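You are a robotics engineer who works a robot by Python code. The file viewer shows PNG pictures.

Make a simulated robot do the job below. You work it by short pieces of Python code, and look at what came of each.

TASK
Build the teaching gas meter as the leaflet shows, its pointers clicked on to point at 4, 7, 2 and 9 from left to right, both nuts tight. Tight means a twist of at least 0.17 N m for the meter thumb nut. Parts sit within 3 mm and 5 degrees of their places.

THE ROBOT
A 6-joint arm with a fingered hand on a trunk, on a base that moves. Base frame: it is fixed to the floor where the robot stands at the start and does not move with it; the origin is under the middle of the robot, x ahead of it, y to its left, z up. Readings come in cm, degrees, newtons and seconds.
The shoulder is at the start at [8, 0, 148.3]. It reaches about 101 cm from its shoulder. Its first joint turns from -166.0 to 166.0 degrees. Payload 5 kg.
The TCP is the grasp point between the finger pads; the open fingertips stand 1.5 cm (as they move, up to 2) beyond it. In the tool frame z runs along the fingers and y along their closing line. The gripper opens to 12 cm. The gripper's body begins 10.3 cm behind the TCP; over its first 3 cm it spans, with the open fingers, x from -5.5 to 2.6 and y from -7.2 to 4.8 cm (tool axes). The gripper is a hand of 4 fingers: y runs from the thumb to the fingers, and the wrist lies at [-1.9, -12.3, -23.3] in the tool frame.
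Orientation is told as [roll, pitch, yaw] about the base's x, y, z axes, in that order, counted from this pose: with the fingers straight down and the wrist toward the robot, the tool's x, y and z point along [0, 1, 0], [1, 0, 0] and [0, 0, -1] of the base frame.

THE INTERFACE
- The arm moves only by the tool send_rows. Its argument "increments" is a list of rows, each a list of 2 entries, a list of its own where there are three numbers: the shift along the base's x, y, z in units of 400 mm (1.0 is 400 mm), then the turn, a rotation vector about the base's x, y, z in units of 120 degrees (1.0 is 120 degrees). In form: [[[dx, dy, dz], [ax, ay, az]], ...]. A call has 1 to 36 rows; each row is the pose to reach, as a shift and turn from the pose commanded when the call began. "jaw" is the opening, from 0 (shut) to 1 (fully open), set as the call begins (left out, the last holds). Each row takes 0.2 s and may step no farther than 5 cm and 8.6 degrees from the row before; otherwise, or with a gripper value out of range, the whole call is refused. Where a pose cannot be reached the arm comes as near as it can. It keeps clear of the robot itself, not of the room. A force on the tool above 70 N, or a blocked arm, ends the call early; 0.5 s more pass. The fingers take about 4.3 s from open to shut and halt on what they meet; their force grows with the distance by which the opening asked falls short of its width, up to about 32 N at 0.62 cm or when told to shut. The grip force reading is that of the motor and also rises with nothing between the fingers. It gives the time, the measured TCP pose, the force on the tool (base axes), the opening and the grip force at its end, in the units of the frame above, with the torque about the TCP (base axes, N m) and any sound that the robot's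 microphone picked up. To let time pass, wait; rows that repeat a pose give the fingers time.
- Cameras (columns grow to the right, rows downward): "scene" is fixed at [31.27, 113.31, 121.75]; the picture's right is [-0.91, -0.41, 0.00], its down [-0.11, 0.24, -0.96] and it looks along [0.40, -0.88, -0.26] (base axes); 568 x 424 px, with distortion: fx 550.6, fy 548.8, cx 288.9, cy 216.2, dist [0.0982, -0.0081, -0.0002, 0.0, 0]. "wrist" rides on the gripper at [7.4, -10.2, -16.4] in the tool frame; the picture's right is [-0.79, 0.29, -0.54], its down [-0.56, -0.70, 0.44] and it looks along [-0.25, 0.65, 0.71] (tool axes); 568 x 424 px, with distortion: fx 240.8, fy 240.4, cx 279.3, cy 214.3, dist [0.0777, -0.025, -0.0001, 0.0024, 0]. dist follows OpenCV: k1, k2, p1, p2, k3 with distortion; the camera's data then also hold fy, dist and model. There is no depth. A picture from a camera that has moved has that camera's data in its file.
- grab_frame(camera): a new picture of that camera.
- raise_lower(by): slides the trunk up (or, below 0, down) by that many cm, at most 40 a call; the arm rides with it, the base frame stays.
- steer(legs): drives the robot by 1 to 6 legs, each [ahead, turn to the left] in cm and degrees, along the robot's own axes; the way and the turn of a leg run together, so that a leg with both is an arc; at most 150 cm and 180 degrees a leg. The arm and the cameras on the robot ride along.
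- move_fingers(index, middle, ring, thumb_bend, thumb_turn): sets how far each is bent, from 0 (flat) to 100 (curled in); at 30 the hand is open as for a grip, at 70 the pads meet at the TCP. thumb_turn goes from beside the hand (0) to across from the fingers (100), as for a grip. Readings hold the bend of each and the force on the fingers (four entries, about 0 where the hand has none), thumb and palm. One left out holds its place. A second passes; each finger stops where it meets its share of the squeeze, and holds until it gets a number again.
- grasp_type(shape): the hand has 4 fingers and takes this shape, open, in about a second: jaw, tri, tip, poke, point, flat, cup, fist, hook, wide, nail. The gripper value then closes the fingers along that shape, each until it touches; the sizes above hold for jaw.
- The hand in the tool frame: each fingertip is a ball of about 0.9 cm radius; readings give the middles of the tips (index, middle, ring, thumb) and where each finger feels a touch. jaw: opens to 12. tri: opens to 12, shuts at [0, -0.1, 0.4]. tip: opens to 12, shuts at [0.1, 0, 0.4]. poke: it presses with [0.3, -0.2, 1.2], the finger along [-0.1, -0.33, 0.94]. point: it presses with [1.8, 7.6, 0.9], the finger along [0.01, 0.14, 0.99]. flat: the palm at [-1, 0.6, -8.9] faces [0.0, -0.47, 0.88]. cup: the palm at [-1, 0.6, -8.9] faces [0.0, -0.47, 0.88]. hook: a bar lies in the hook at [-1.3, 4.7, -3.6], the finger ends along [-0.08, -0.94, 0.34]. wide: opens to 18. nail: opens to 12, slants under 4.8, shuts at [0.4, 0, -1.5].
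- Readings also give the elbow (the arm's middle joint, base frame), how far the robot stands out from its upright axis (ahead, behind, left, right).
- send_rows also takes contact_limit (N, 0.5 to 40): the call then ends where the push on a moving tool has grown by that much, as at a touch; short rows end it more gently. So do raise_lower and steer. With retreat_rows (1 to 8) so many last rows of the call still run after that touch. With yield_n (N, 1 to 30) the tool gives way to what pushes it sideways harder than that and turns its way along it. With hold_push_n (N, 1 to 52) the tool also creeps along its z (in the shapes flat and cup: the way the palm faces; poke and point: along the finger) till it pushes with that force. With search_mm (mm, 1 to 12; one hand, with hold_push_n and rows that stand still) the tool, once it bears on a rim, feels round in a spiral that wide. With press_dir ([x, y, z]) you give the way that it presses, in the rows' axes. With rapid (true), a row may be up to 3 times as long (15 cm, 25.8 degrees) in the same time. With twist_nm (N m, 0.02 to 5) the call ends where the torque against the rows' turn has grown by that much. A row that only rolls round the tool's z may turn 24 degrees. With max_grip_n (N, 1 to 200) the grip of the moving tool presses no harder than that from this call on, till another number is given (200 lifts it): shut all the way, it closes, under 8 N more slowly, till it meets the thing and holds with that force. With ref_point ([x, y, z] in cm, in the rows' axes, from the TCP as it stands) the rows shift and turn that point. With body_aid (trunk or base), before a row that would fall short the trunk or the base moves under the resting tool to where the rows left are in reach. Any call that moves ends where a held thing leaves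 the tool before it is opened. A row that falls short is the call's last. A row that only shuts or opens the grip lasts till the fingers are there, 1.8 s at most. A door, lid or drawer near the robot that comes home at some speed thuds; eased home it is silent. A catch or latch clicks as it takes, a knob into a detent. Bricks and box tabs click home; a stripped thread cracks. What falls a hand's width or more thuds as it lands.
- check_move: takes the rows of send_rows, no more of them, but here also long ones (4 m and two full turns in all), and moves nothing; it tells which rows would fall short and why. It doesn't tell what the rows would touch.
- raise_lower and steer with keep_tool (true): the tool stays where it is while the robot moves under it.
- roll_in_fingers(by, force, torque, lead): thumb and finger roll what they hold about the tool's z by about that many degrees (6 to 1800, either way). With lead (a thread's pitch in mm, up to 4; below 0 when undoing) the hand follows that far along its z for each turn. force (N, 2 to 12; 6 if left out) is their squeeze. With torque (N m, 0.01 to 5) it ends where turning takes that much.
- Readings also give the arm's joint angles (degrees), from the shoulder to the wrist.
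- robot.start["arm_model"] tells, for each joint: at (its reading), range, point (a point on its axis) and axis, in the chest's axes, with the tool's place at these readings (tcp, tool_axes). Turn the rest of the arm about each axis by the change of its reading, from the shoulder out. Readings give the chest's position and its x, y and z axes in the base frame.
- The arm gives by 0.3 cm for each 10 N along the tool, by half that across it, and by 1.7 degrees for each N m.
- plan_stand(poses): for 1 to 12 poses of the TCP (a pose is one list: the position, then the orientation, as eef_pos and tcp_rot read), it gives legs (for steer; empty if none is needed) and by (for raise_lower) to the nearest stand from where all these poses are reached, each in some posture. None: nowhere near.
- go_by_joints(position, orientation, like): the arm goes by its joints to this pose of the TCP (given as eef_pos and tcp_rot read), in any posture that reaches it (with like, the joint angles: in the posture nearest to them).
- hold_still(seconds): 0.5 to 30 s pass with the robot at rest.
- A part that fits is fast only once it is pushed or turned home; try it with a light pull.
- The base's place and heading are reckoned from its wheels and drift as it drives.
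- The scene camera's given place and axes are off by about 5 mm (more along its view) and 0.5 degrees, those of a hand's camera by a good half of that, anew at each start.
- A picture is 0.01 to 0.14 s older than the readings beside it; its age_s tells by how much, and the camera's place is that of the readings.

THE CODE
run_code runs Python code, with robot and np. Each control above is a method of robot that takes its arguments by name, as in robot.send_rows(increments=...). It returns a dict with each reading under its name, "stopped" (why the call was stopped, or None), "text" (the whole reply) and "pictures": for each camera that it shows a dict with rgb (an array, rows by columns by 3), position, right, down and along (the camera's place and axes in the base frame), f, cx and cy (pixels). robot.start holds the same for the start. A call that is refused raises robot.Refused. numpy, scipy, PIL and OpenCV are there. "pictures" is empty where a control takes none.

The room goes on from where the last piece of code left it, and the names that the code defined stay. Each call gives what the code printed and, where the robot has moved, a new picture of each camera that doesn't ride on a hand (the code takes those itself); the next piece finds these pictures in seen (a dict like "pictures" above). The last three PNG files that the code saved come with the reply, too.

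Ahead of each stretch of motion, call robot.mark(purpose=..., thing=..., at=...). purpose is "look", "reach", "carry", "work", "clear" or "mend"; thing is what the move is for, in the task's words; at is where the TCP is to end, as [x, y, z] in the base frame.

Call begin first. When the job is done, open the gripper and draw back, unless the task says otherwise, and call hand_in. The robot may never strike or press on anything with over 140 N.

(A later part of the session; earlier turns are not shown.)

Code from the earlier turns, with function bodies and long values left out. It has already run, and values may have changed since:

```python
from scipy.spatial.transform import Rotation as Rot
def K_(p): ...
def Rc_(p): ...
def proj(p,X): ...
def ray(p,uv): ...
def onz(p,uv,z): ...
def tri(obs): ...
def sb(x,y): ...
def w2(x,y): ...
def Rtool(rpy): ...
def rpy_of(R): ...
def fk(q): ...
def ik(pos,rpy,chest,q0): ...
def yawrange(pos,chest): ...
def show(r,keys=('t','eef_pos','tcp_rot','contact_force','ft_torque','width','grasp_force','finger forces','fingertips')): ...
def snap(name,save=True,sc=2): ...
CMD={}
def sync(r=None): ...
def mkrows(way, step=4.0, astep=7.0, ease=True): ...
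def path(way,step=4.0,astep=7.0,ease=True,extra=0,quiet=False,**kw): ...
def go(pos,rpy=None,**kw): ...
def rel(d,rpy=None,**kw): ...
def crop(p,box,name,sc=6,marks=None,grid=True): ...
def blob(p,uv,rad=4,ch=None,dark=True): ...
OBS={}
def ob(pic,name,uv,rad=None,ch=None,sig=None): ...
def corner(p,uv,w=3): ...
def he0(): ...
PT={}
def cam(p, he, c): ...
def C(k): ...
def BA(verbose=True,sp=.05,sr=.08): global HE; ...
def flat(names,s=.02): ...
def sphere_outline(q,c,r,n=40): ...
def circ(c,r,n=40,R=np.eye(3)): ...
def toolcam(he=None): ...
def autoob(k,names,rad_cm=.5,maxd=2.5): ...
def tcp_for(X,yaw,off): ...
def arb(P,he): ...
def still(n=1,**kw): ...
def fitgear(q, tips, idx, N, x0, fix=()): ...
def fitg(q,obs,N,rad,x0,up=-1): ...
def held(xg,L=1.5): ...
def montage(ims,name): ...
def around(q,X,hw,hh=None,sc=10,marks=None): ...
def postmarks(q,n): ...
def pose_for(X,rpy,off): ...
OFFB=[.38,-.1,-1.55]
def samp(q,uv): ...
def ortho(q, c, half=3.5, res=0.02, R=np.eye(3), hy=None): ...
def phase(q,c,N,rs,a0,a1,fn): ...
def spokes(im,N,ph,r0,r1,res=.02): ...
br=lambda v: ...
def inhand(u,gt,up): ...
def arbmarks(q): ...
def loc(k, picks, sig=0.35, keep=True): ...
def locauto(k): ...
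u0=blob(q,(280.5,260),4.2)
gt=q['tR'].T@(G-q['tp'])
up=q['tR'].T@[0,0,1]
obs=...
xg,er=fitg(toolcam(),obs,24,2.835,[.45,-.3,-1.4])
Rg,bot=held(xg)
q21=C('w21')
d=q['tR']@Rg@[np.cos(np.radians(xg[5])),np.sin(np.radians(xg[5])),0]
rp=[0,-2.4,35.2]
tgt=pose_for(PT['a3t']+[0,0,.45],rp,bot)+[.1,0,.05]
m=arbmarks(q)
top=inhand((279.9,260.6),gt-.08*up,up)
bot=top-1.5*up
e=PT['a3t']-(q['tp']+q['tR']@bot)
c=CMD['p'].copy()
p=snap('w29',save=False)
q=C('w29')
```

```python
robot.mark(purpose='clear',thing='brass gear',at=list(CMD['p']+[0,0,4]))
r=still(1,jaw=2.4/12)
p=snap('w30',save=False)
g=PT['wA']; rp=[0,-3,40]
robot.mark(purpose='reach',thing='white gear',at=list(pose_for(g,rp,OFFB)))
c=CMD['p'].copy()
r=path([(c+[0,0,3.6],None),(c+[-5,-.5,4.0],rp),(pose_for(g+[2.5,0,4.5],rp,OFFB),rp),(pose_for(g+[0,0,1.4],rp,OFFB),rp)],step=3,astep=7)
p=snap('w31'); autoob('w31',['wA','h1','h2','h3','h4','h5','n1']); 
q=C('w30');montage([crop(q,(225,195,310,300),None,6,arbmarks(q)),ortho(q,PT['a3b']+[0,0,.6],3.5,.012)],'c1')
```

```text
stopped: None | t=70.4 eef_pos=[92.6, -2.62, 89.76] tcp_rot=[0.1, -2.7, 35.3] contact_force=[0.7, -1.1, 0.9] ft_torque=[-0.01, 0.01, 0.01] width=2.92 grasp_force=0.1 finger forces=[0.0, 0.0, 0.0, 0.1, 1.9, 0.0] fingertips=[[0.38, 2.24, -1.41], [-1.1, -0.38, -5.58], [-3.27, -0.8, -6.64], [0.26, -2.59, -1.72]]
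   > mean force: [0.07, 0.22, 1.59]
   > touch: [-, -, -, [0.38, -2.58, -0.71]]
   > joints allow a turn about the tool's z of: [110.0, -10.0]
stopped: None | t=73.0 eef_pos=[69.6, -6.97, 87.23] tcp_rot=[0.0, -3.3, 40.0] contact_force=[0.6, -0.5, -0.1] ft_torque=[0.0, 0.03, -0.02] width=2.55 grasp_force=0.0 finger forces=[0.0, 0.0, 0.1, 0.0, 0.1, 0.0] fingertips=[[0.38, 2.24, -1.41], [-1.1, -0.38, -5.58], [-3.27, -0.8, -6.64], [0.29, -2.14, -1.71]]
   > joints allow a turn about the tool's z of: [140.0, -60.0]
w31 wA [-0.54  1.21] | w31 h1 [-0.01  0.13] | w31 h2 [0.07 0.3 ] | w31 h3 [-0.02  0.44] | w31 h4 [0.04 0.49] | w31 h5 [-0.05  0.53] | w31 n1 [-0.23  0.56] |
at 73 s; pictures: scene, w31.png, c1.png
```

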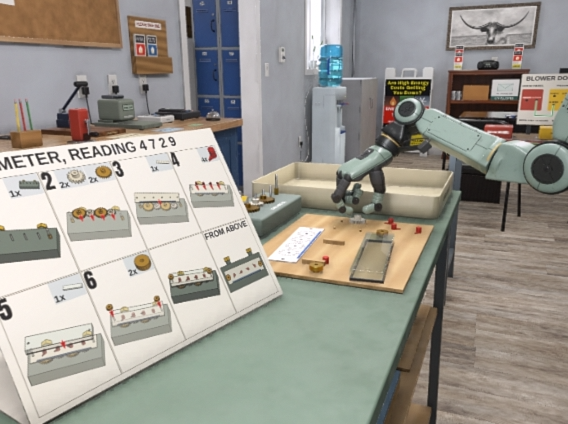

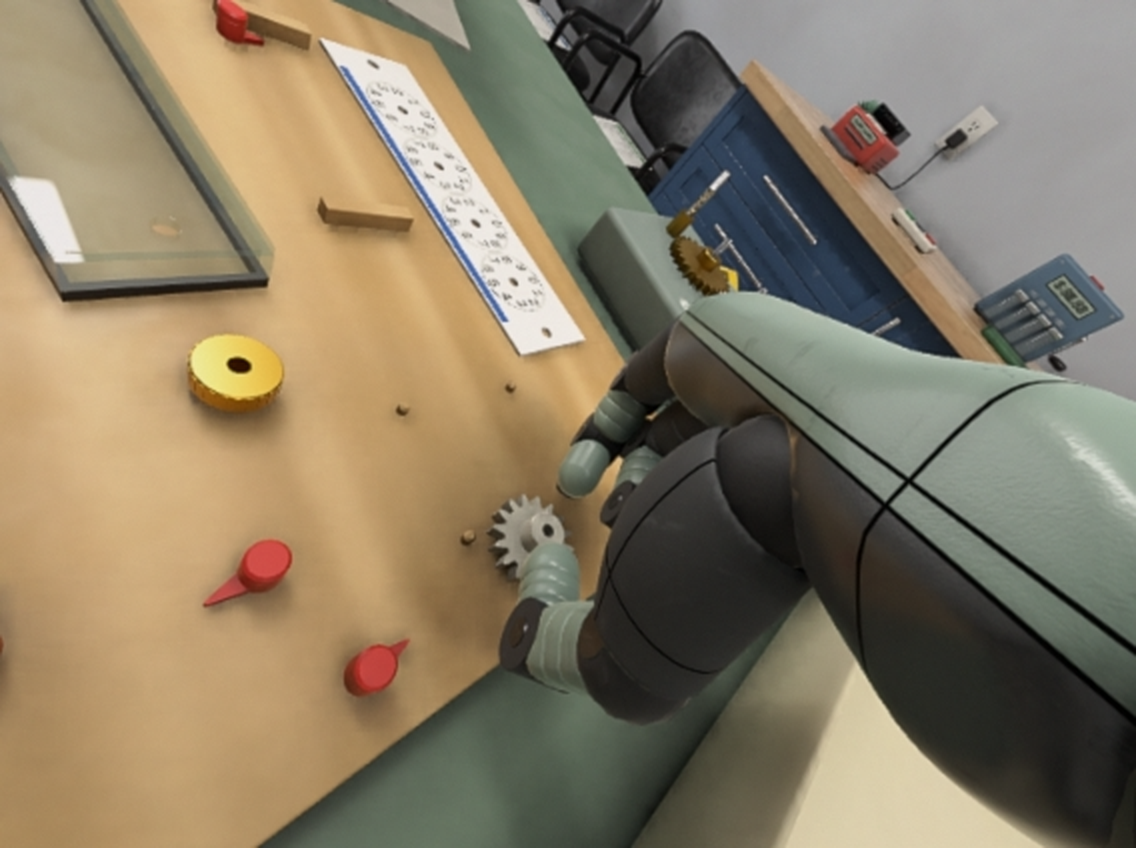

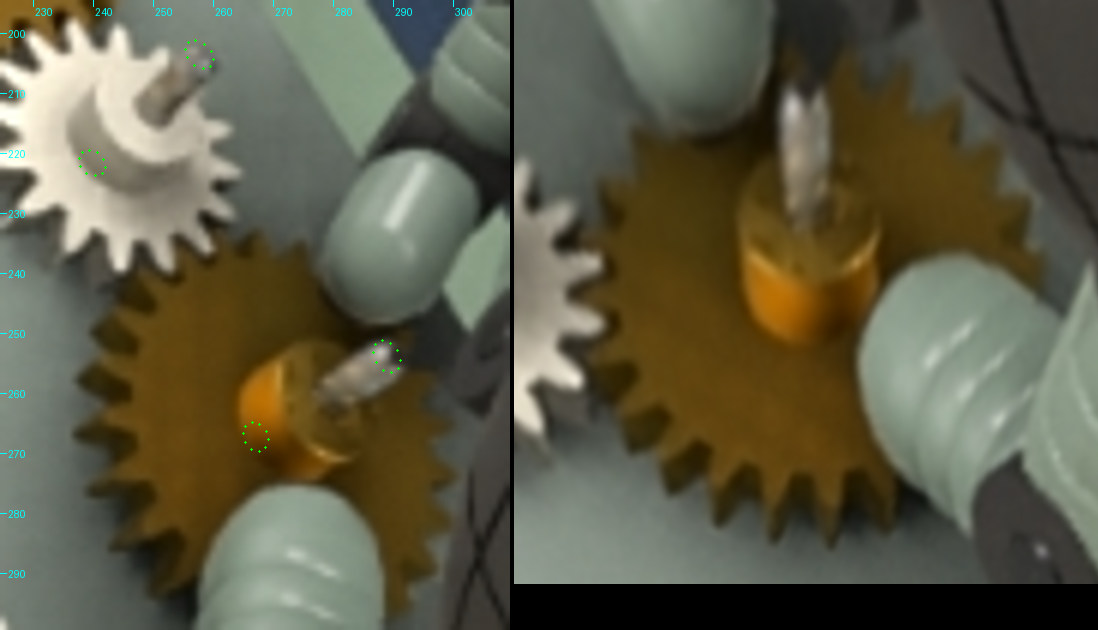

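```python
u=OBS.pop(('w31','wA'))[0]; OBS[('w31','n1')]=(OBS[('w31','n1')][0],.35)
q=locauto('w31'); g=onz(q,u,PT['wA'][2])[0]; e=g-(q['tp']+q['tR']@[.4,-.15,-1.55]); print(g,PT['wA'],e)
c=CMD['p'].copy()
r=path([(c+[e[0],e[1],-.4],None),(c+[e[0],e[1],e[2]-.3],None)],step=.2,ease=False,contact_limit=2.5)
r=still(4,jaw=0,max_grip_n=8,hold_push_n=3)
p=snap('w32',save=False); autoob('w32',['h1','h2','h3','h4','h5'])
q=locauto('w32'); u0=blob(q,(280.5,260),4.2); G=onz(q,u0,PT['wA'][2])[0]; gt=q['tR'].T@(G-q['tp']); up=q['tR'].T@[0,0,1]; print(u0,G,gt)
robot.mark(purpose='carry',thing='white gear',at=[92.6,-7,89.7])
r=rel([0,0,2.4],step=.6,ease=False)
p=snap('w33',save=False); print(blob(p,u0,4.2))
top=inhand(blob(p,u0,4.2),gt-.04*up,up); bot=top-1.5*up; q2=C('w33')
print(phase(q2,q2['tp']+q2['tR']@(top-.9*up),16,[1.65,1.75,1.85],80,170,lambda v:v[...,2]))
montage([crop(q,(240,230,300,295),None,6),crop(p,(240,230,300,295),None,6)],'c1')
```

```text
w31 [ 0.028  0.049  0.014 -0.034 -0.041  0.024] [ 0.   0.1 -0.   0.   0.  -0.1 -0.  -0.1  0.  -0.1 -0.   0.1]
[69.269 -6.811 87.526] [69.335 -6.79  87.526] [ 0.109 -0.006 -1.234]
stopped: stopped in row 8: the force on the tool changed by as much as was asked; the commanded pose now lies on the row's line, as far along as the tool got | t=75.2 eef_pos=[69.87, -7.07, 86.0] tcp_rot=[0.0, -3.2, 40.0] contact_force=[0.7, -0.4, 0.7] ft_torque=[-0.01, 0.0, 0.01] width=2.55 grasp_force=0.0 finger forces=[0.0, 0.1, 0.0, 0.0, 0.7, 0.0] fingertips=[[0.38, 2.24, -1.41], [-1.1, -0.38, -5.58], [-3.27, -0.8, -6.64], [0.29, -2.14, -1.71]]
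   > touch: [-, -, -, [0.05, -2.01, -0.7]]
   > joints allow a turn about the tool's z of: [150.0, -70.0]
   > stopped in row 8: the force on the tool changed by as much as was asked; the commanded pose now lies on the row's line, as far along as the tool got
stopped: None | t=77.6 eef_pos=[69.86, -7.08, 85.98] tcp_rot=[0.0, -3.2, 40.0] contact_force=[-0.3, -0.3, 1.9] ft_torque=[-0.04, 0.02, -0.01] width=0.92 grasp_force=8.4 finger forces=[7.8, 0.1, 0.0, 0.0, 9.3, 0.1] fingertips=[[0.49, 1.13, -1.49], [-1.09, -0.4, -6.94], [-3.32, -0.44, -7.83], [0.35, -1.71, -1.74]]
   > mean force: [-0.91, 0.2, 3.93]
   > touch: [[0.51, 0.63, -1.49], -, -, [0.31, -1.04, -1.43]]
   > joints allow a turn about the tool's z of: [150.0, -70.0]
w32 h1 [0.08 1.31] | w32 h2 [0.15 1.35] | w32 h3 [0.06 1.15] | w32 h4 [0.09 1.27] | w32 h5 [0.18 1.35] | 
w32 [ 0.006  0.119  0.06   0.024 -0.009 -0.001] [ 0.   0.  -0.  -0.1  0.   0.1  0.  -0.  -0.1 -0.1]
[280.081 259.875] [69.192 -6.863 87.526] [ 0.501 -0.236 -1.567]
stopped: None | t=79.0 eef_pos=[69.85, -7.13, 88.37] tcp_rot=[0.0, -3.2, 40.0] contact_force=[0.2, -0.2, -0.2] ft_torque=[-0.02, 0.01, 0.01] width=0.88 grasp_force=8.3 finger forces=[6.6, 0.0, 0.1, 0.0, 6.7, 0.1] fingertips=[[0.49, 1.13, -1.49], [-1.09, -0.4, -6.94], [-3.32, -0.44, -7.83], [0.35, -1.71, -1.74]]
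   > touch: [[0.5, 0.68, -1.48], -, -, [0.31, -0.94, -1.61]]
   > joints allow a turn about the tool's z of: [140.0, -60.0]
[279.729 260.19 ]
[(np.float64(-6.3), np.float64(54.9)), (np.float64(-5.9), np.float64(52.3)), (np.float64(-5.9), np.float64(45.5))]
at 79 s; pictures: scene, c1.png
```

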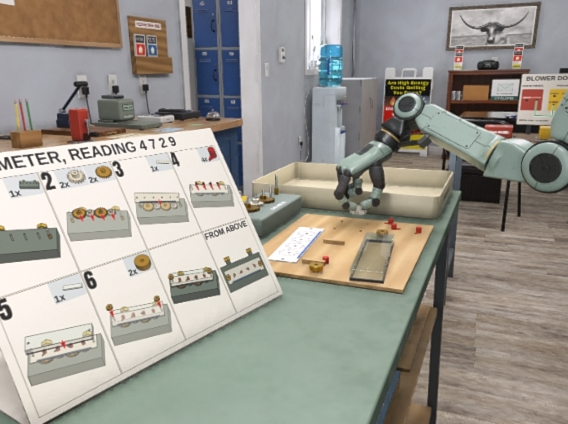

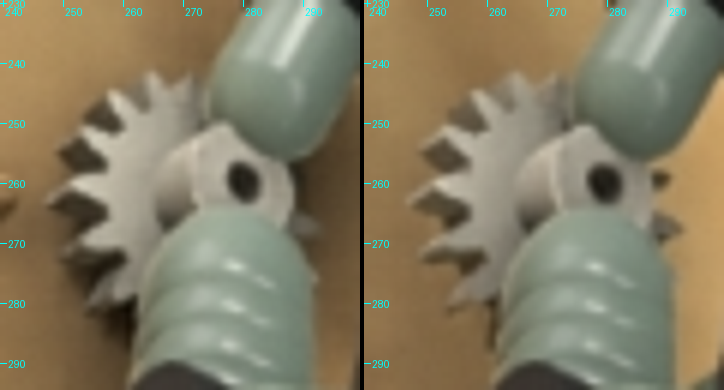

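```python
BA(False)
rp=[0,-3.2,37.8]; tgt=pose_for(PT['a4t']+[0,0,.45],rp,bot)+[.05,-.05,.05]; print(tgt)
r=path([([72,-7,91.5],None),([82,-7,94.6],rp),(tgt+[-1.2,0,1.4],rp),(tgt,rp)],step=2.8)
p=snap('w34',save=False); q=C('w34'); m=arbmarks(q); print(blob(p,u0,4.2),q['tp']+q['tR']@bot-PT['a4t'])
montage([around(q,PT['a2t']-[0,0,.7],11,sc=12,marks=m),around(q,PT['a3t']-[0,0,.7],12,sc=12,marks=m),crop(q,(240,238,295,288),None,8,m),around(q,PT['a0t']-[0,0,.7],10,sc=12,marks=m)],'c1')
```

```text
cost 120.1 dof 289 HE [ 0.05   0.371  0.324  0.152 -0.309  0.54 ] +- [0.041 0.036 0.077 0.06  0.058 0.08 ]
w28 [ 0.071  0.071  0.025 -0.001  0.001  0.002] {}
w31 [ 0.017  0.012  0.006 -0.033 -0.015 -0.004] {}
w32 [-0.002  0.072  0.042  0.054 -0.008 -0.005] {}
[92.707 -7.128 93.039]
stopped: None | t=81.7 eef_pos=[92.63, -7.08, 92.94] tcp_rot=[0.1, -3.4, 38.1] contact_force=[-0.6, -0.6, 0.7] ft_torque=[0.02, 0.0, -0.02] width=0.88 grasp_force=8.2 finger forces=[6.7, 0.0, 0.1, 0.1, 6.7, 0.1] fingertips=[[0.49, 1.13, -1.49], [-1.09, -0.4, -6.94], [-3.32, -0.44, -7.83], [0.35, -1.71, -1.74]]
   > touch: [[0.54, 0.59, -1.52], -, -, [0.29, -0.94, -1.59]]
   > joints allow a turn about the tool's z of: [120.0, -10.0]
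[279.667 260.112] [-0.018 -0.04   0.415]
at 82 s; pictures: scene, c1.png
```

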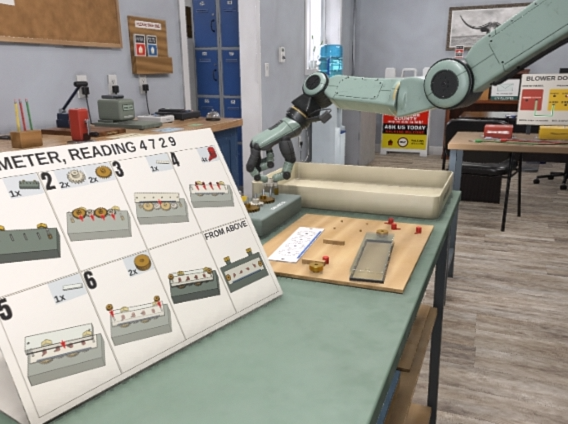

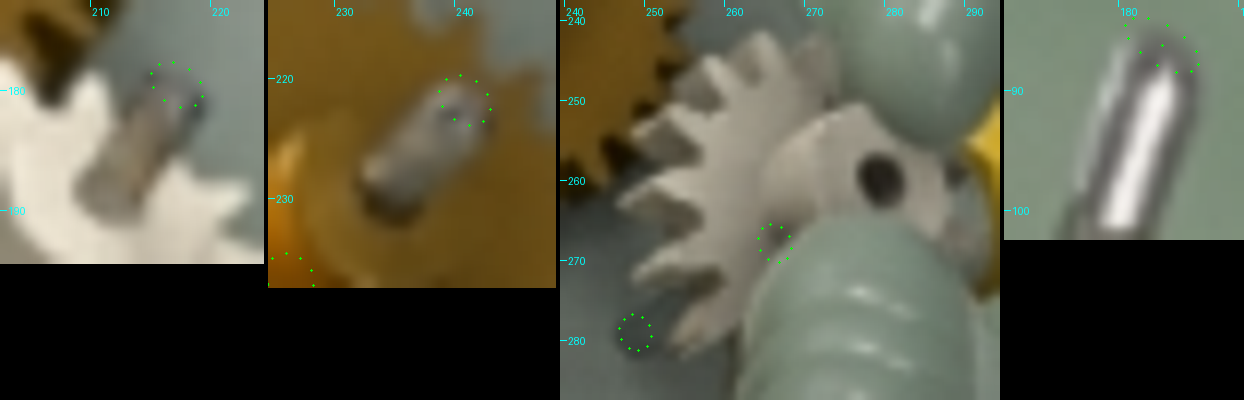

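```python
q=loc('w34',dict(a2t=(217.2,180.1),a3t=(240.8,222.5),a4b=(248.9,279.7),a0t=(183.5,86.6)))
top=inhand(blob(p,u0,4.2),gt-.04*up,up); bot=top-1.5*up
e=PT['a4t']-(q['tp']+q['tR']@bot); print(e)
c=CMD['p'].copy()
r=path([(c+[e[0]-.03,e[1],-.1],None),(c+[e[0]-.06,e[1],e[2]-2.95],None)],step=.2,ease=False,contact_limit=3.5)
p=snap('w35',save=False); q=C('w35'); print(q['tp']+q['tR']@bot-PT['a4b'])
crop(q,(215,205,305,300),'c1',6,arbmarks(q));
```

```text
w34 [ 0.027  0.034  0.012 -0.001  0.    -0.007] [-0.1 -0.   0.  -0.1  0.  -0.   0.   0.1]
[-0.015 -0.009 -0.427]
stopped: None | t=85.3 eef_pos=[92.66, -7.11, 89.66] tcp_rot=[0.0, -3.4, 38.1] contact_force=[-0.4, 0.9, 1.9] ft_torque=[-0.02, 0.07, -0.01] width=0.93 grasp_force=8.2 finger forces=[7.7, 0.0, 0.0, 0.1, 7.7, 0.0] fingertips=[[0.49, 1.13, -1.49], [-1.09, -0.4, -6.94], [-3.32, -0.44, -7.83], [0.35, -1.71, -1.74]]
   > touch: [[0.52, 0.57, -1.52], -, -, [0.23, -1.08, -1.5]]
   > joints allow a turn about the tool's z of: [110.0, -10.0]
[-0.049 -0.047  0.115]
at 85 s; pictures: scene, c1.png
```

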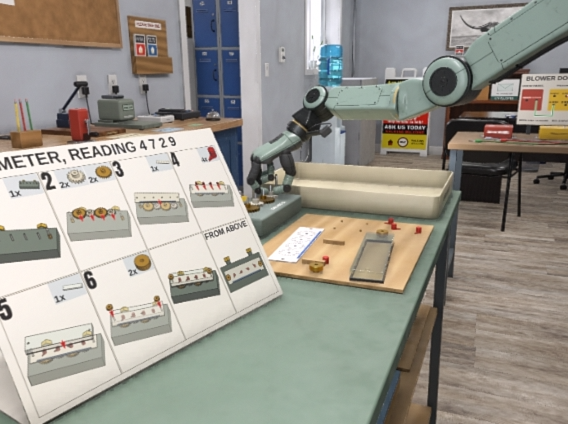

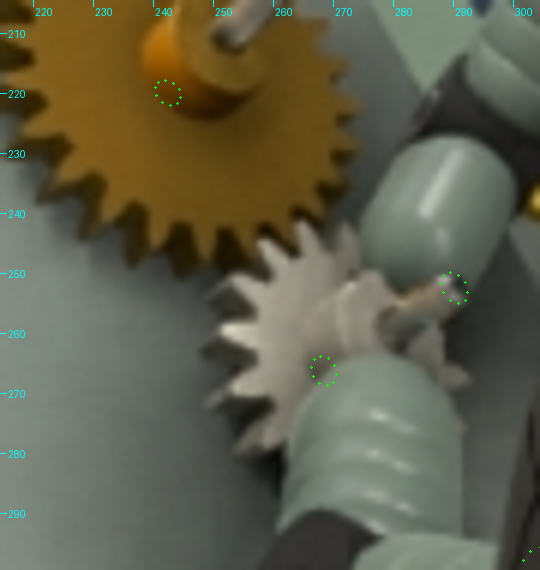

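```python
robot.mark(purpose='clear',thing='white gear',at=list(CMD['p']+[0,0,4.6]))
r=still(1,jaw=2.4/12)
p=snap('w36',save=False)
H=np.array([PT['h%d'%i] for i in range(6)]); Pc=H.mean(0); d=H[0]-H[5]; pyaw=np.degrees(np.arctan2(-d[0],d[1])); print(Pc,pyaw)
Rp=Rot.from_euler('z',pyaw,degrees=True).as_matrix()
print('plate corners',(onz(C('w6'),[w2(144,338),w2(201,495),w2(597,306)],Pc[2])-Pc)@Rp)
print('plate corners',(onz(C('w22'),[w2(405,421),w2(504,392)],Pc[2])-Pc)@Rp)
for z in(86.6,86.8): print('strip',(onz(C('w22'),[w2(95,218),w2(247,231),w2(103,234),w2(255,245)],z)-Pc)@Rp,(onz(C('w3'),[(160.3,223.5),(180.3,196.7)],z)-Pc)@Rp)
rp=[0,0,pyaw]; tg=pose_for(Pc+[0,0,3.0],rp,[.3,0,-.6])
robot.mark(purpose='reach',thing='dial plate',at=list(tg-[0,0,3]))
c=CMD['p'].copy()
r=path([(c+[0,0,4.8],None),(c+[-5,1,5.2],[0,-2,32]),(tg+[1,-3,2],rp),(tg,rp)],step=3,astep=7,jaw=5.6/12)
p=snap('w37'); autoob('w37',['h0','h1','h2','n2']);
crop(robot.grab_frame(camera='scene')['pictures']['scene'],(250,180,360,280),'c2',8);
```

```text
stopped: None | t=86.8 eef_pos=[92.6, -7.14, 89.67] tcp_rot=[0.0, -3.4, 38.1] contact_force=[1.0, 0.0, 3.4] ft_torque=[-0.04, 0.06, -0.01] width=2.99 grasp_force=0.0 finger forces=[0.0, 0.0, 0.0, 0.0, 3.3, 0.0] fingertips=[[0.35, 2.21, -1.47], [-1.15, -0.4, -5.66], [-3.35, -0.86, -6.65], [0.31, -2.65, -1.68]]
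   > mean force: [0.65, 0.07, 2.85]
   > touch: [-, -, -, [-0.2, -2.03, -0.78]]
   > joints allow a turn about the tool's z of: [110.0, -10.0]
[75.502 14.013 86.073] 7.396517171025184
plate corners [[  2.854  11.251   0.   ]
 [ -2.819  11.294   0.   ]
 [  2.872 -11.287   0.   ]]
plate corners [[ -2.879 -11.316   0.   ]
 [  2.792 -11.337   0.   ]]
strip [[-9.153 -1.679  0.527]
 [-4.859 -1.985  0.527]
 [-9.17  -2.347  0.527]
 [-4.872 -2.681  0.527]] [[-9.176 -1.711  0.527]
 [-4.773 -2.069  0.527]]
strip [[-9.206 -1.883  0.727]
 [-4.966 -2.184  0.727]
 [-9.223 -2.542  0.727]
 [-4.978 -2.872  0.727]] [[-9.275 -1.718  0.727]
 [-4.904 -2.074  0.727]]
stopped: None | t=89.9 eef_pos=[75.6, 13.78, 88.4] tcp_rot=[-0.2, 0.1, 7.6] contact_force=[0.2, -0.2, -0.6] ft_torque=[0.0, -0.01, 0.0] width=5.6 grasp_force=0.1 finger forces=[0.1, 0.0, 0.1, 0.0, 0.0, 0.1] fingertips=[[0.09, 3.67, -0.77], [-1.22, -0.51, -5.61], [-3.35, -0.86, -6.65], [0.0, -3.81, -0.97]]
   > joints allow a turn about the tool's z of: [140.0, -130.0]
w37 h0 [-0.49  0.23] | w37 h1 [-0.4   0.19] | w37 h2 [-0.46  0.18] |
at 90 s; pictures: scene, w37.png, c2.png
```

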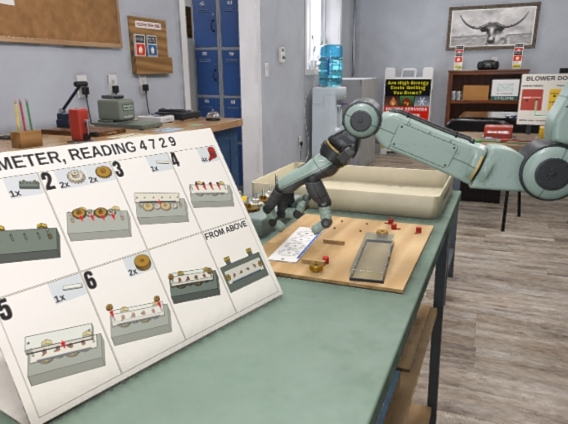

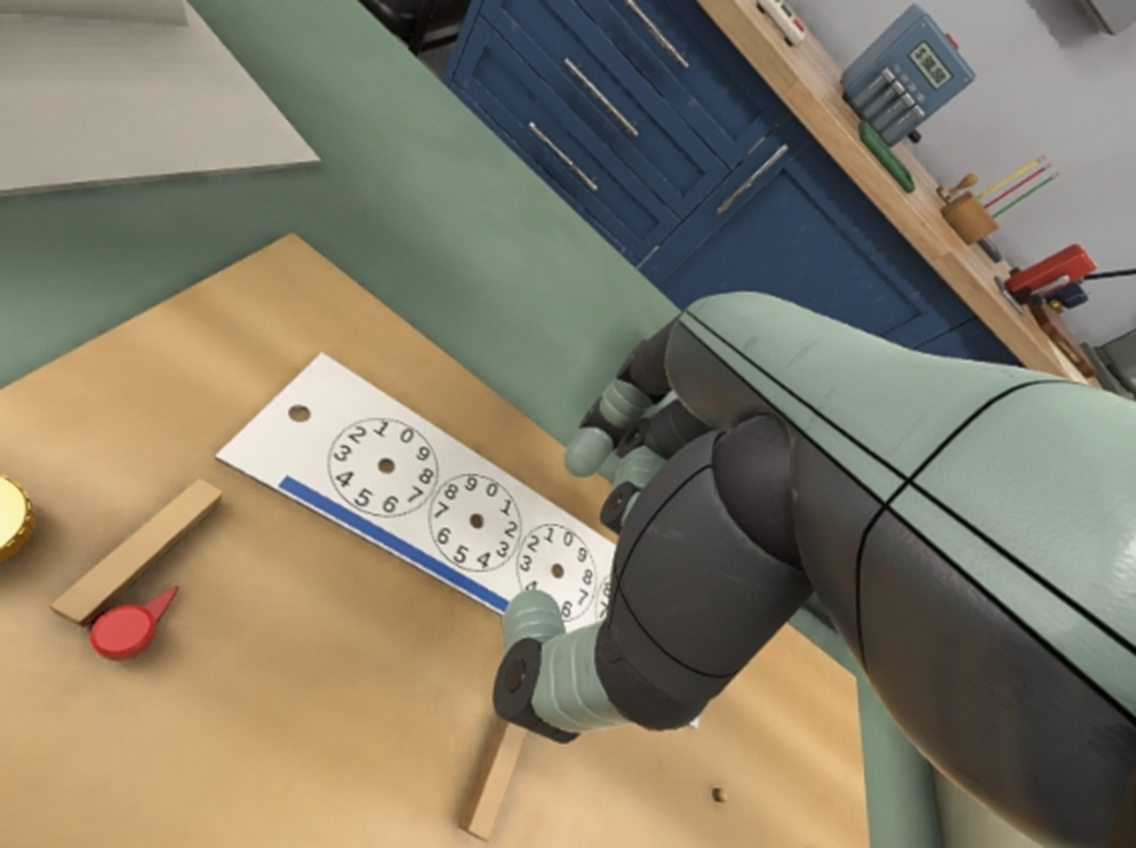

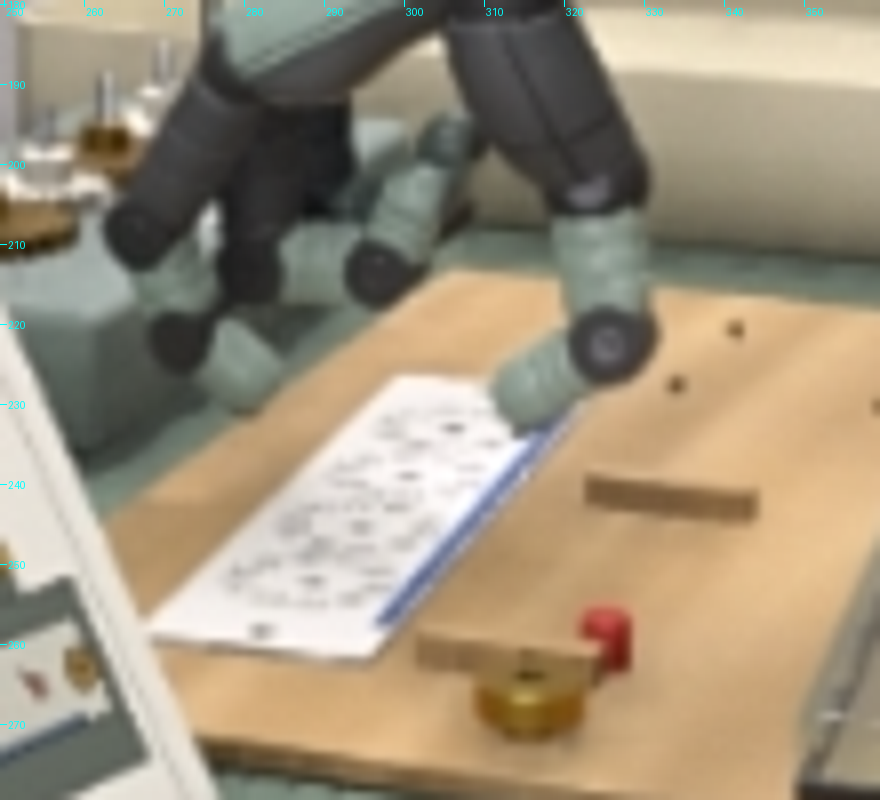

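```python
q=locauto('w37'); print(q['tp'],CMD['p'])
tg=pose_for(Pc+[0,0,.9],rp,[.2,-.05,-.3]); 
r=go(tg,rp,step=.6,ease=False,jaw=5.05/12,extra=2); print(r['bend'])
p=snap('w38',save=False); autoob('w38',['h0','h1','h2']); q=locauto('w38'); print(q['tR'].T@(Pc-q['tp']))
montage([crop(p,(225,195,325,345),None,5),crop(robot.grab_frame(camera='scene')['pictures']['scene'],(260,205,340,265),None,11)],'c1');
```

```text
w37 [ 0.023 -0.016  0.027  0.001 -0.001 -0.003] [ 0. -0. -0.  0.  0. -0.]
[75.565 13.762 88.429] [75.541 13.716 88.473]
stopped: None | t=91.2 eef_pos=[75.61, 13.89, 86.55] tcp_rot=[-0.1, 0.1, 7.7] contact_force=[-0.5, 0.1, 0.2] ft_torque=[-0.01, 0.01, -0.02] width=5.07 grasp_force=0.0 finger forces=[0.0, 0.0, 0.0, 0.0, 0.1, 0.1] fingertips=[[0.15, 3.43, -1.29], [-1.2, -0.31, -5.41], [-3.28, -0.82, -6.48], [0.24, -3.53, -1.44]]
   > mean force: [-0.24, 0.11, -0.22]
   > joints allow a turn about the tool's z of: [130.0, -130.0]
[61.0, 93.0, 95.0, 42.0, 100.0]
w38 h0 [ 0.37 -0.56] | w38 h1 [ 0.31 -0.44] | w38 h2 [ 0.36 -0.44] | 
w38 [-0.028 -0.004 -0.035 -0.006 -0.     0.006] [-0.  0.  0. -0. -0.  0.]
[ 0.172 -0.005  0.438]
at 91 s; pictures: scene, c1.png
```

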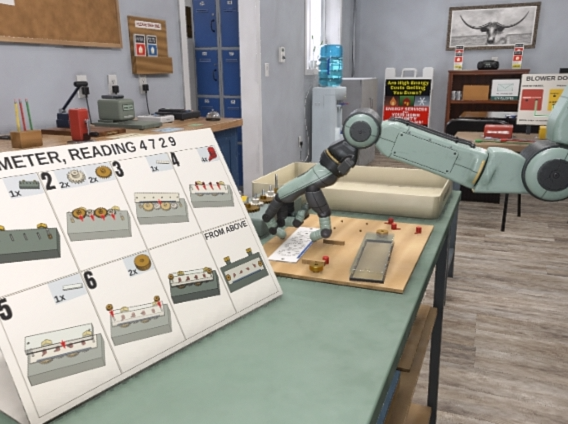

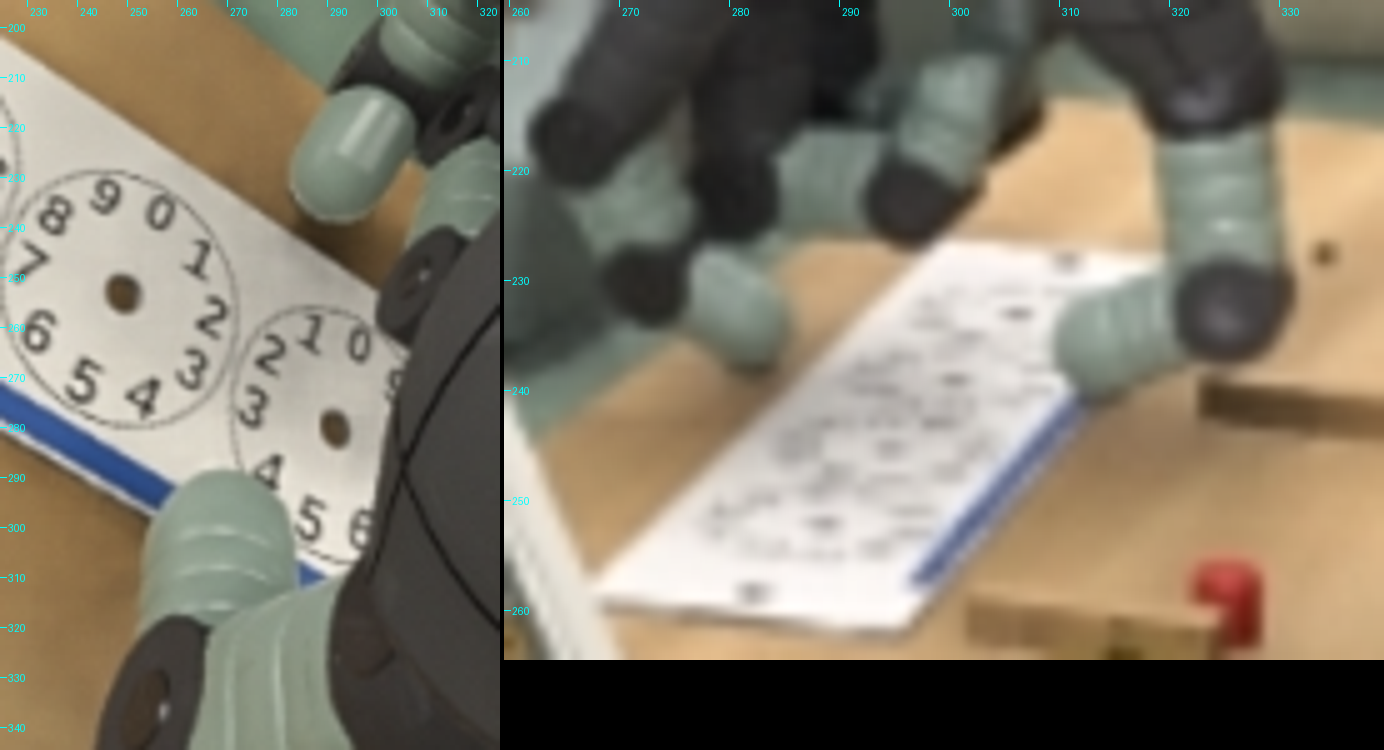

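```python
r=rel([.03,0,-1.5],step=.2,ease=False,contact_limit=3.5)
```

```text
stopped: stopped in row 7: the force on the tool changed by as much as was asked; the commanded pose now lies on the row's line, as far along as the tool got | t=93.1 eef_pos=[75.65, 13.86, 85.87] tcp_rot=[-0.1, 0.1, 7.7] contact_force=[0.0, -0.2, 0.7] ft_torque=[-0.01, 0.02, -0.02] width=5.02 grasp_force=0.0 finger forces=[0.1, 0.0, 0.1, 0.0, 0.7, 0.1] fingertips=[[0.15, 3.43, -1.29], [-1.2, -0.31, -5.41], [-3.28, -0.82, -6.48], [0.2, -3.47, -1.5]]
   > touch: [-, -, -, [-0.28, -2.94, -0.42]]
   > joints allow a turn about the tool's z of: [130.0, -120.0]
   > stopped in row 7: the force on the tool changed by as much as was asked; the commanded pose now lies on the row's line, as far along as the tool got
at 93 s; pictures: scene
```

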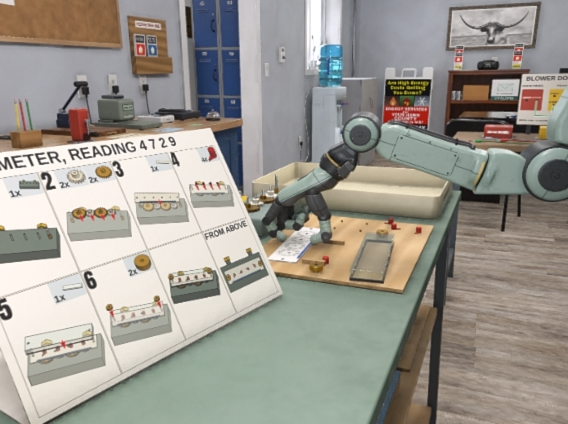

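```python
p=snap('w39',save=False); autoob('w39',['h0','h1','h2']); q=locauto('w39'); print(q['tR'].T@(Pc-q['tp']),q['tp'])
print([ (k,C(k)['tp'][2]) for k in('w7','w16','w23','w26','w32')],PT['wA'],PT['bA'])
e=np.array([Pc+Rp@[sx*2.85,y,0] for sx in(-1,1) for y in np.arange(-3,8,.4)])
montage([crop(q,(225,195,325,345),None,5,proj(q,e)),crop(C('w6'),(90,225,150,255),None,12,proj(C('w6'),[Pc+Rp@[-2.85,y,dz] for y in np.arange(7,11.4,.3) for dz in(0,-.15)]))],'c1');
```

```text
w39 h0 [-0.82 -0.51] | w39 h1 [-0.96 -0.45] | w39 h2 [-0.92 -0.37] | 
w39 [-0.001 -0.069  0.036 -0.009 -0.001  0.029] [-0.1  0.   0.1  0.   0.1 -0. ]
[ 0.168  0.016 -0.257] [75.507 13.844 85.816]
[('w7', np.float64(86.0585013696726)), ('w16', np.float64(85.99615839681645)), ('w23', np.float64(86.02260947098264)), ('w26', np.float64(85.94391200543359)), ('w32', np.float64(85.95645158846405))] [69.347 -6.827 87.495] [77.18  -3.993 87.48 ]
at 93 s; pictures: c1.png
```

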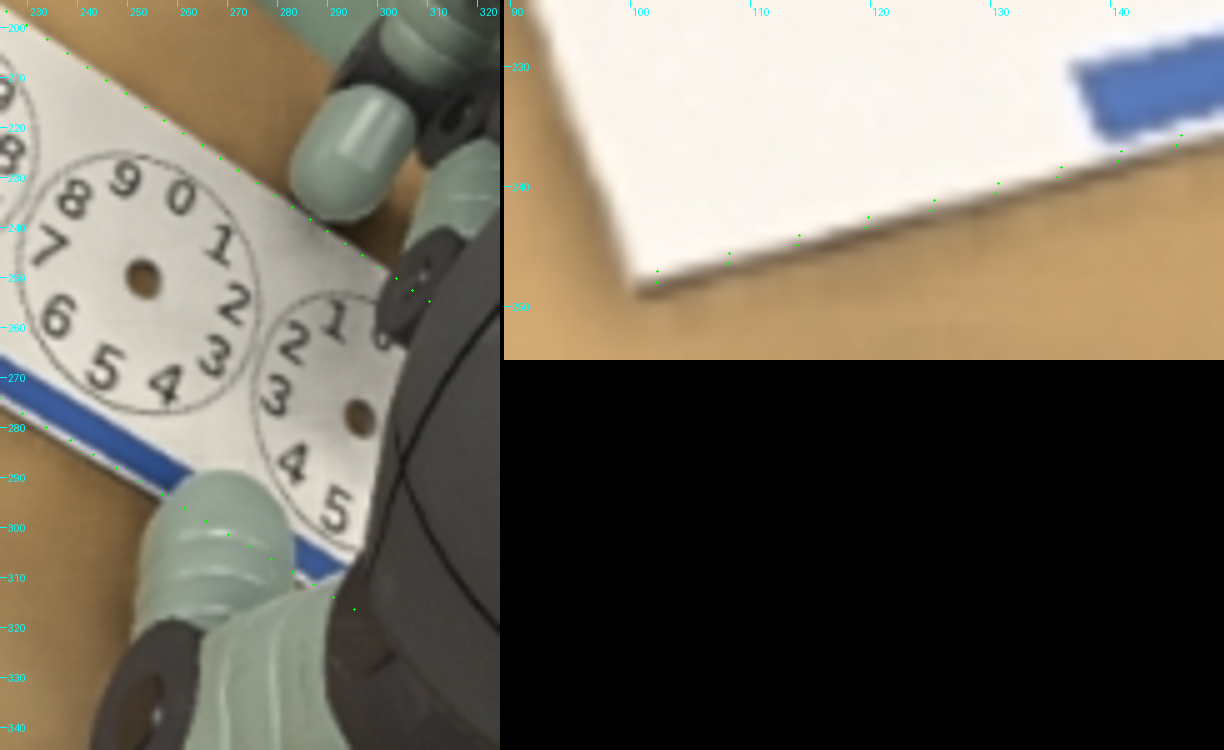

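```python
c=CMD['p'].copy()
r=path([(c+[-.17,-.02,.06],None),(c+[-.17,-.02,-.45],None)],step=.1,ease=False,contact_limit=4.5)
p=snap('w40',save=False); autoob('w40',['h0','h1','h2']); q=locauto('w40'); print(q['tR'].T@(Pc-q['tp']),q['tp'])
for n in('h0','h1','h2'): OBS.pop(('w40',n),None); OBS.pop(('w39',n),None)
```

```text
stopped: stopped in row 7: the force on the tool changed by as much as was asked; the commanded pose now lies on the row's line, as far along as the tool got | t=95.3 eef_pos=[75.5, 13.83, 85.6] tcp_rot=[-0.2, -0.2, 7.7] contact_force=[0.2, 0.3, 2.5] ft_torque=[-0.01, -0.07, -0.03] width=5.05 grasp_force=0.0 finger forces=[2.9, 0.0, 0.1, 0.0, 0.3, 0.1] fingertips=[[0.15, 3.43, -1.29], [-1.2, -0.31, -5.41], [-3.28, -0.82, -6.48], [0.2, -3.47, -1.5]]
   > touch: [[0.38, 3.08, -0.31], -, -, -]
   > joints allow a turn about the tool's z of: [130.0, -120.0]
   > stopped in row 7: the force on the tool changed by as much as was asked; the commanded pose now lies on the row's line, as far along as the tool got
w40 h0 [-0.52  0.87] | w40 h1 [-0.51  0.83] | w40 h2 [-0.8   0.88] | 
w40 [ 0.045  0.007  0.075 -0.017 -0.002  0.031] [-0.   0.  -0.1  0.   0.2 -0.1]
[ 0.196  0.033 -0.428] [75.497 13.814 85.645]
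at 95 s; pictures: scene
```

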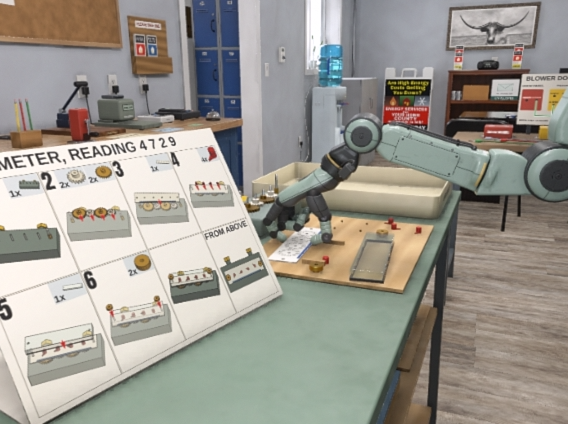

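```python
r=rel([0,0,-.05],[-.1,-1.1,7.6],ease=False,extra=3,hold_push_n=4)
ff=r['finger forces']
if ff[0]>.8 and ff[4]>.8:
    r=still(4,jaw=0,max_grip_n=8,hold_push_n=4)
p=snap('w41',save=False); crop(p,(170,175,330,345),'c1',4);
```

```text
stopped: None | t=96.2 eef_pos=[75.42, 13.84, 85.53] tcp_rot=[0.1, -1.2, 7.6] contact_force=[0.9, 0.3, 1.9] ft_torque=[-0.03, -0.06, 0.02] width=5.05 grasp_force=0.0 finger forces=[3.6, 0.0, 0.0, 0.0, 0.0, 0.0] fingertips=[[0.13, 3.51, -1.23], [-1.2, -0.31, -5.41], [-3.28, -0.82, -6.48], [0.2, -3.47, -1.5]]
   > mean force: [1.03, -0.4, 2.89]
   > touch: [[0.22, 3.09, -0.31], -, -, -]
   > joints allow a turn about the tool's z of: [130.0, -130.0]
at 96 s; pictures: scene, c1.png
```

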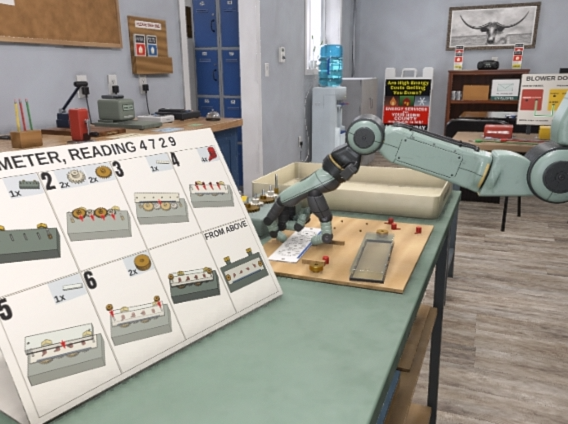

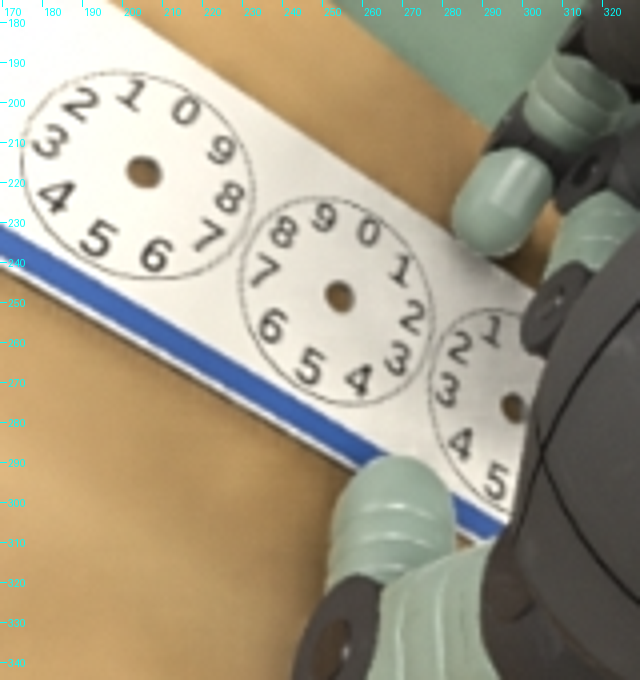

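```python
r=still(4,jaw=0,max_grip_n=8,hold_push_n=4)
p=snap('w42',save=False); crop(p,(170,175,330,345),'c1',4);
```

```text
stopped: None | t=97.9 eef_pos=[75.4, 13.83, 85.52] tcp_rot=[0.0, -1.1, 7.6] contact_force=[-1.7, -1.6, 3.6] ft_torque=[-0.01, -0.08, -0.03] width=5.05 grasp_force=8.3 finger forces=[8.4, 0.1, 0.0, 0.0, 7.4, 0.0] fingertips=[[0.24, 3.58, -1.33], [-1.04, -0.38, -6.82], [-3.35, -0.71, -7.65], [0.11, -3.46, -1.45]]
   > mean force: [-0.11, -0.56, 4.0]
   > touch: [[-0.1, 3.02, -0.35], -, -, [-0.21, -2.84, -0.52]]
   > joints allow a turn about the tool's z of: [130.0, -130.0]
at 98 s; pictures: scene, c1.png
```

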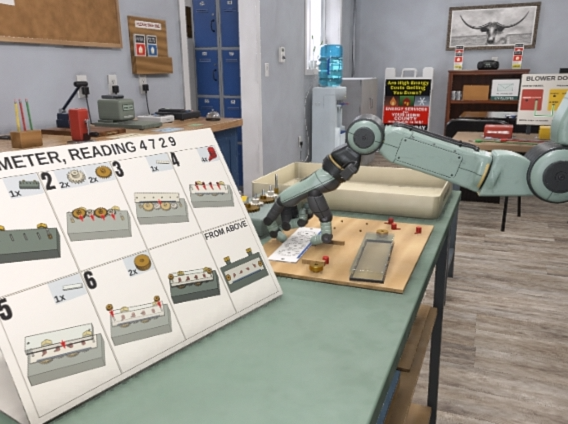

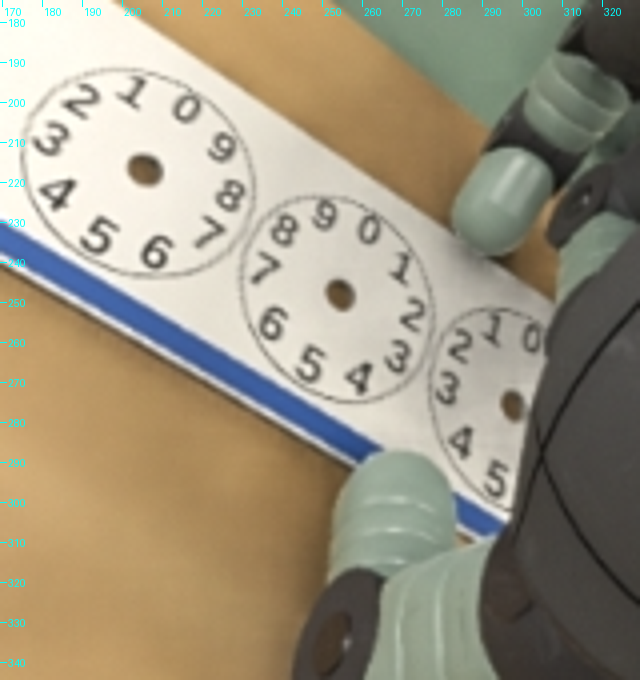

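```python
robot.mark(purpose='carry',thing='dial plate',at=[91.8,-.4,91.1])
r=rel([0,0,1.6],step=.4,ease=False)
p=snap('w43',save=False)
montage([crop(p,(90,130,400,380),None,3),crop(robot.grab_frame(camera='scene')['pictures']['scene'],(255,195,340,270),None,6)],'c1');
```

```text
stopped: None | t=99.3 eef_pos=[75.39, 13.81, 86.91] tcp_rot=[0.1, -0.9, 7.7] contact_force=[0.3, -0.2, -0.7] ft_torque=[0.02, -0.01, -0.01] width=5.08 grasp_force=8.0 finger forces=[6.2, 0.0, 0.0, 0.0, 6.0, 0.0] fingertips=[[0.26, 3.44, -1.18], [-1.09, -0.33, -6.81], [-3.31, -0.44, -7.82], [0.11, -3.46, -1.45]]
   > touch: [[-0.43, 2.97, -0.4], -, -, [-0.24, -2.84, -0.45]]
   > joints allow a turn about the tool's z of: [140.0, -130.0]
at 99 s; pictures: scene, c1.png
```

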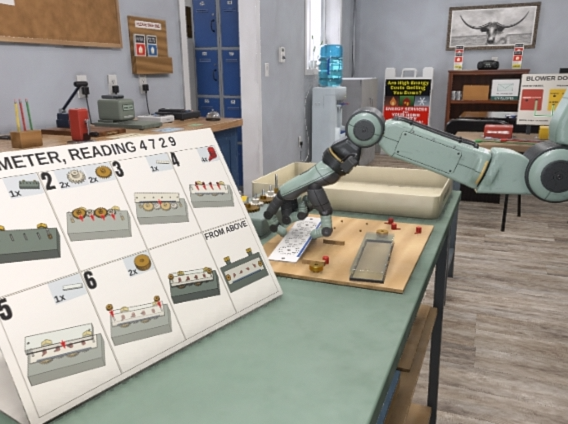

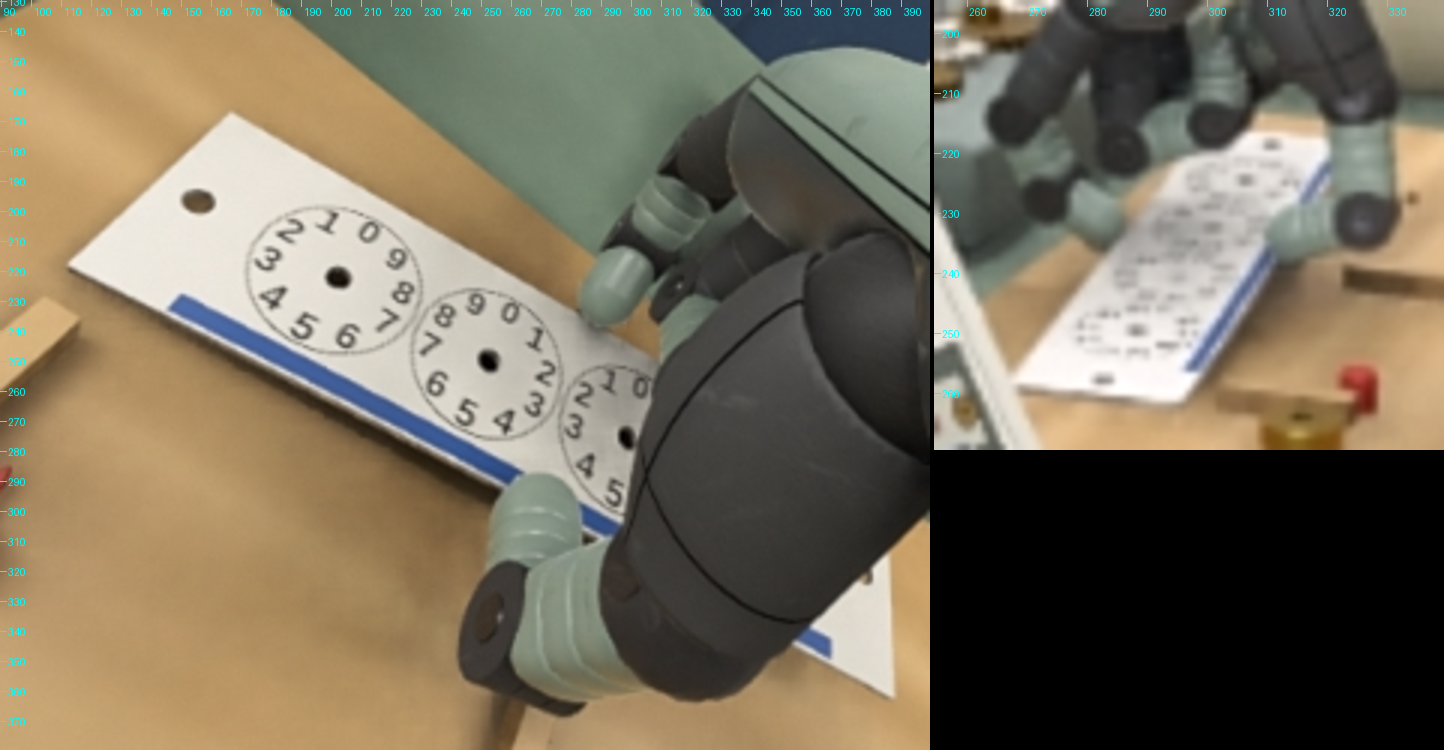

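```python
robot.mark(purpose='mend',thing='dial plate',at=[75.35,14.4,85.5])
r=rel([0,0,-1.15],step=.6,ease=False)
r=still(1,jaw=5.2/12)
p=snap('w44',save=False)
SH=np.array([10.3,6.6,2.2,-2.2,-6.6,-10.3])
def holes_px(q,Xs,rad_cm=.5):
    out=[]
    for X in Xs:
        uv=proj(q,X)[0]; rad=np.linalg.norm(proj(q,circ(X,rad_cm))-uv,axis=1).max(); out.append(blob(q,uv,rad,2))
    return np.array(out)
q=C('w44'); U=holes_px(q,H[:3]); X=onz(q,U,Pc[2]); d=X[0]-X[2]; d/=np.linalg.norm(d); cen=X[2]-2.2*d
print(X,cen,q['tR'].T@(cen-q['tp']),np.degrees(np.arctan2(-d[0],d[1])))
crop(q,(90,130,400,380),'c1',3,U);
```

```text
stopped: None | t=100.3 eef_pos=[75.37, 13.91, 85.76] tcp_rot=[0.1, -0.9, 7.6] contact_force=[-0.6, 0.0, -1.0] ft_torque=[0.01, -0.02, 0.0] width=5.08 grasp_force=8.6 finger forces=[7.0, 0.1, 0.1, 0.0, 6.1, 0.0] fingertips=[[0.26, 3.44, -1.18], [-1.09, -0.33, -6.81], [-3.31, -0.44, -7.82], [0.11, -3.46, -1.45]]
   > touch: [[-0.28, 2.96, -0.45], -, -, [-0.23, -2.83, -0.39]]
   > joints allow a turn about the tool's z of: [130.0, -130.0]
stopped: None | t=101.0 eef_pos=[75.4, 13.92, 85.75] tcp_rot=[0.1, -0.9, 7.7] contact_force=[-1.1, 1.0, -0.6] ft_torque=[0.02, -0.01, -0.03] width=5.15 grasp_force=0.1 finger forces=[0.0, 0.0, 0.1, 0.0, 0.0, 0.1] fingertips=[[0.2, 3.53, -1.12], [-1.09, -0.33, -6.81], [-3.28, -0.52, -7.65], [0.24, -3.53, -1.3]]
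   > mean force: [0.08, 0.18, -0.48]
   > joints allow a turn about the tool's z of: [130.0, -130.0]
[[74.213 24.254 86.073]
 [74.64  20.601 86.073]
 [75.131 16.252 86.073]] [75.381 14.066 86.073] [ 0.246  0.093 -0.285] 6.543485826200618
at 101 s; pictures: scene, c1.png
```

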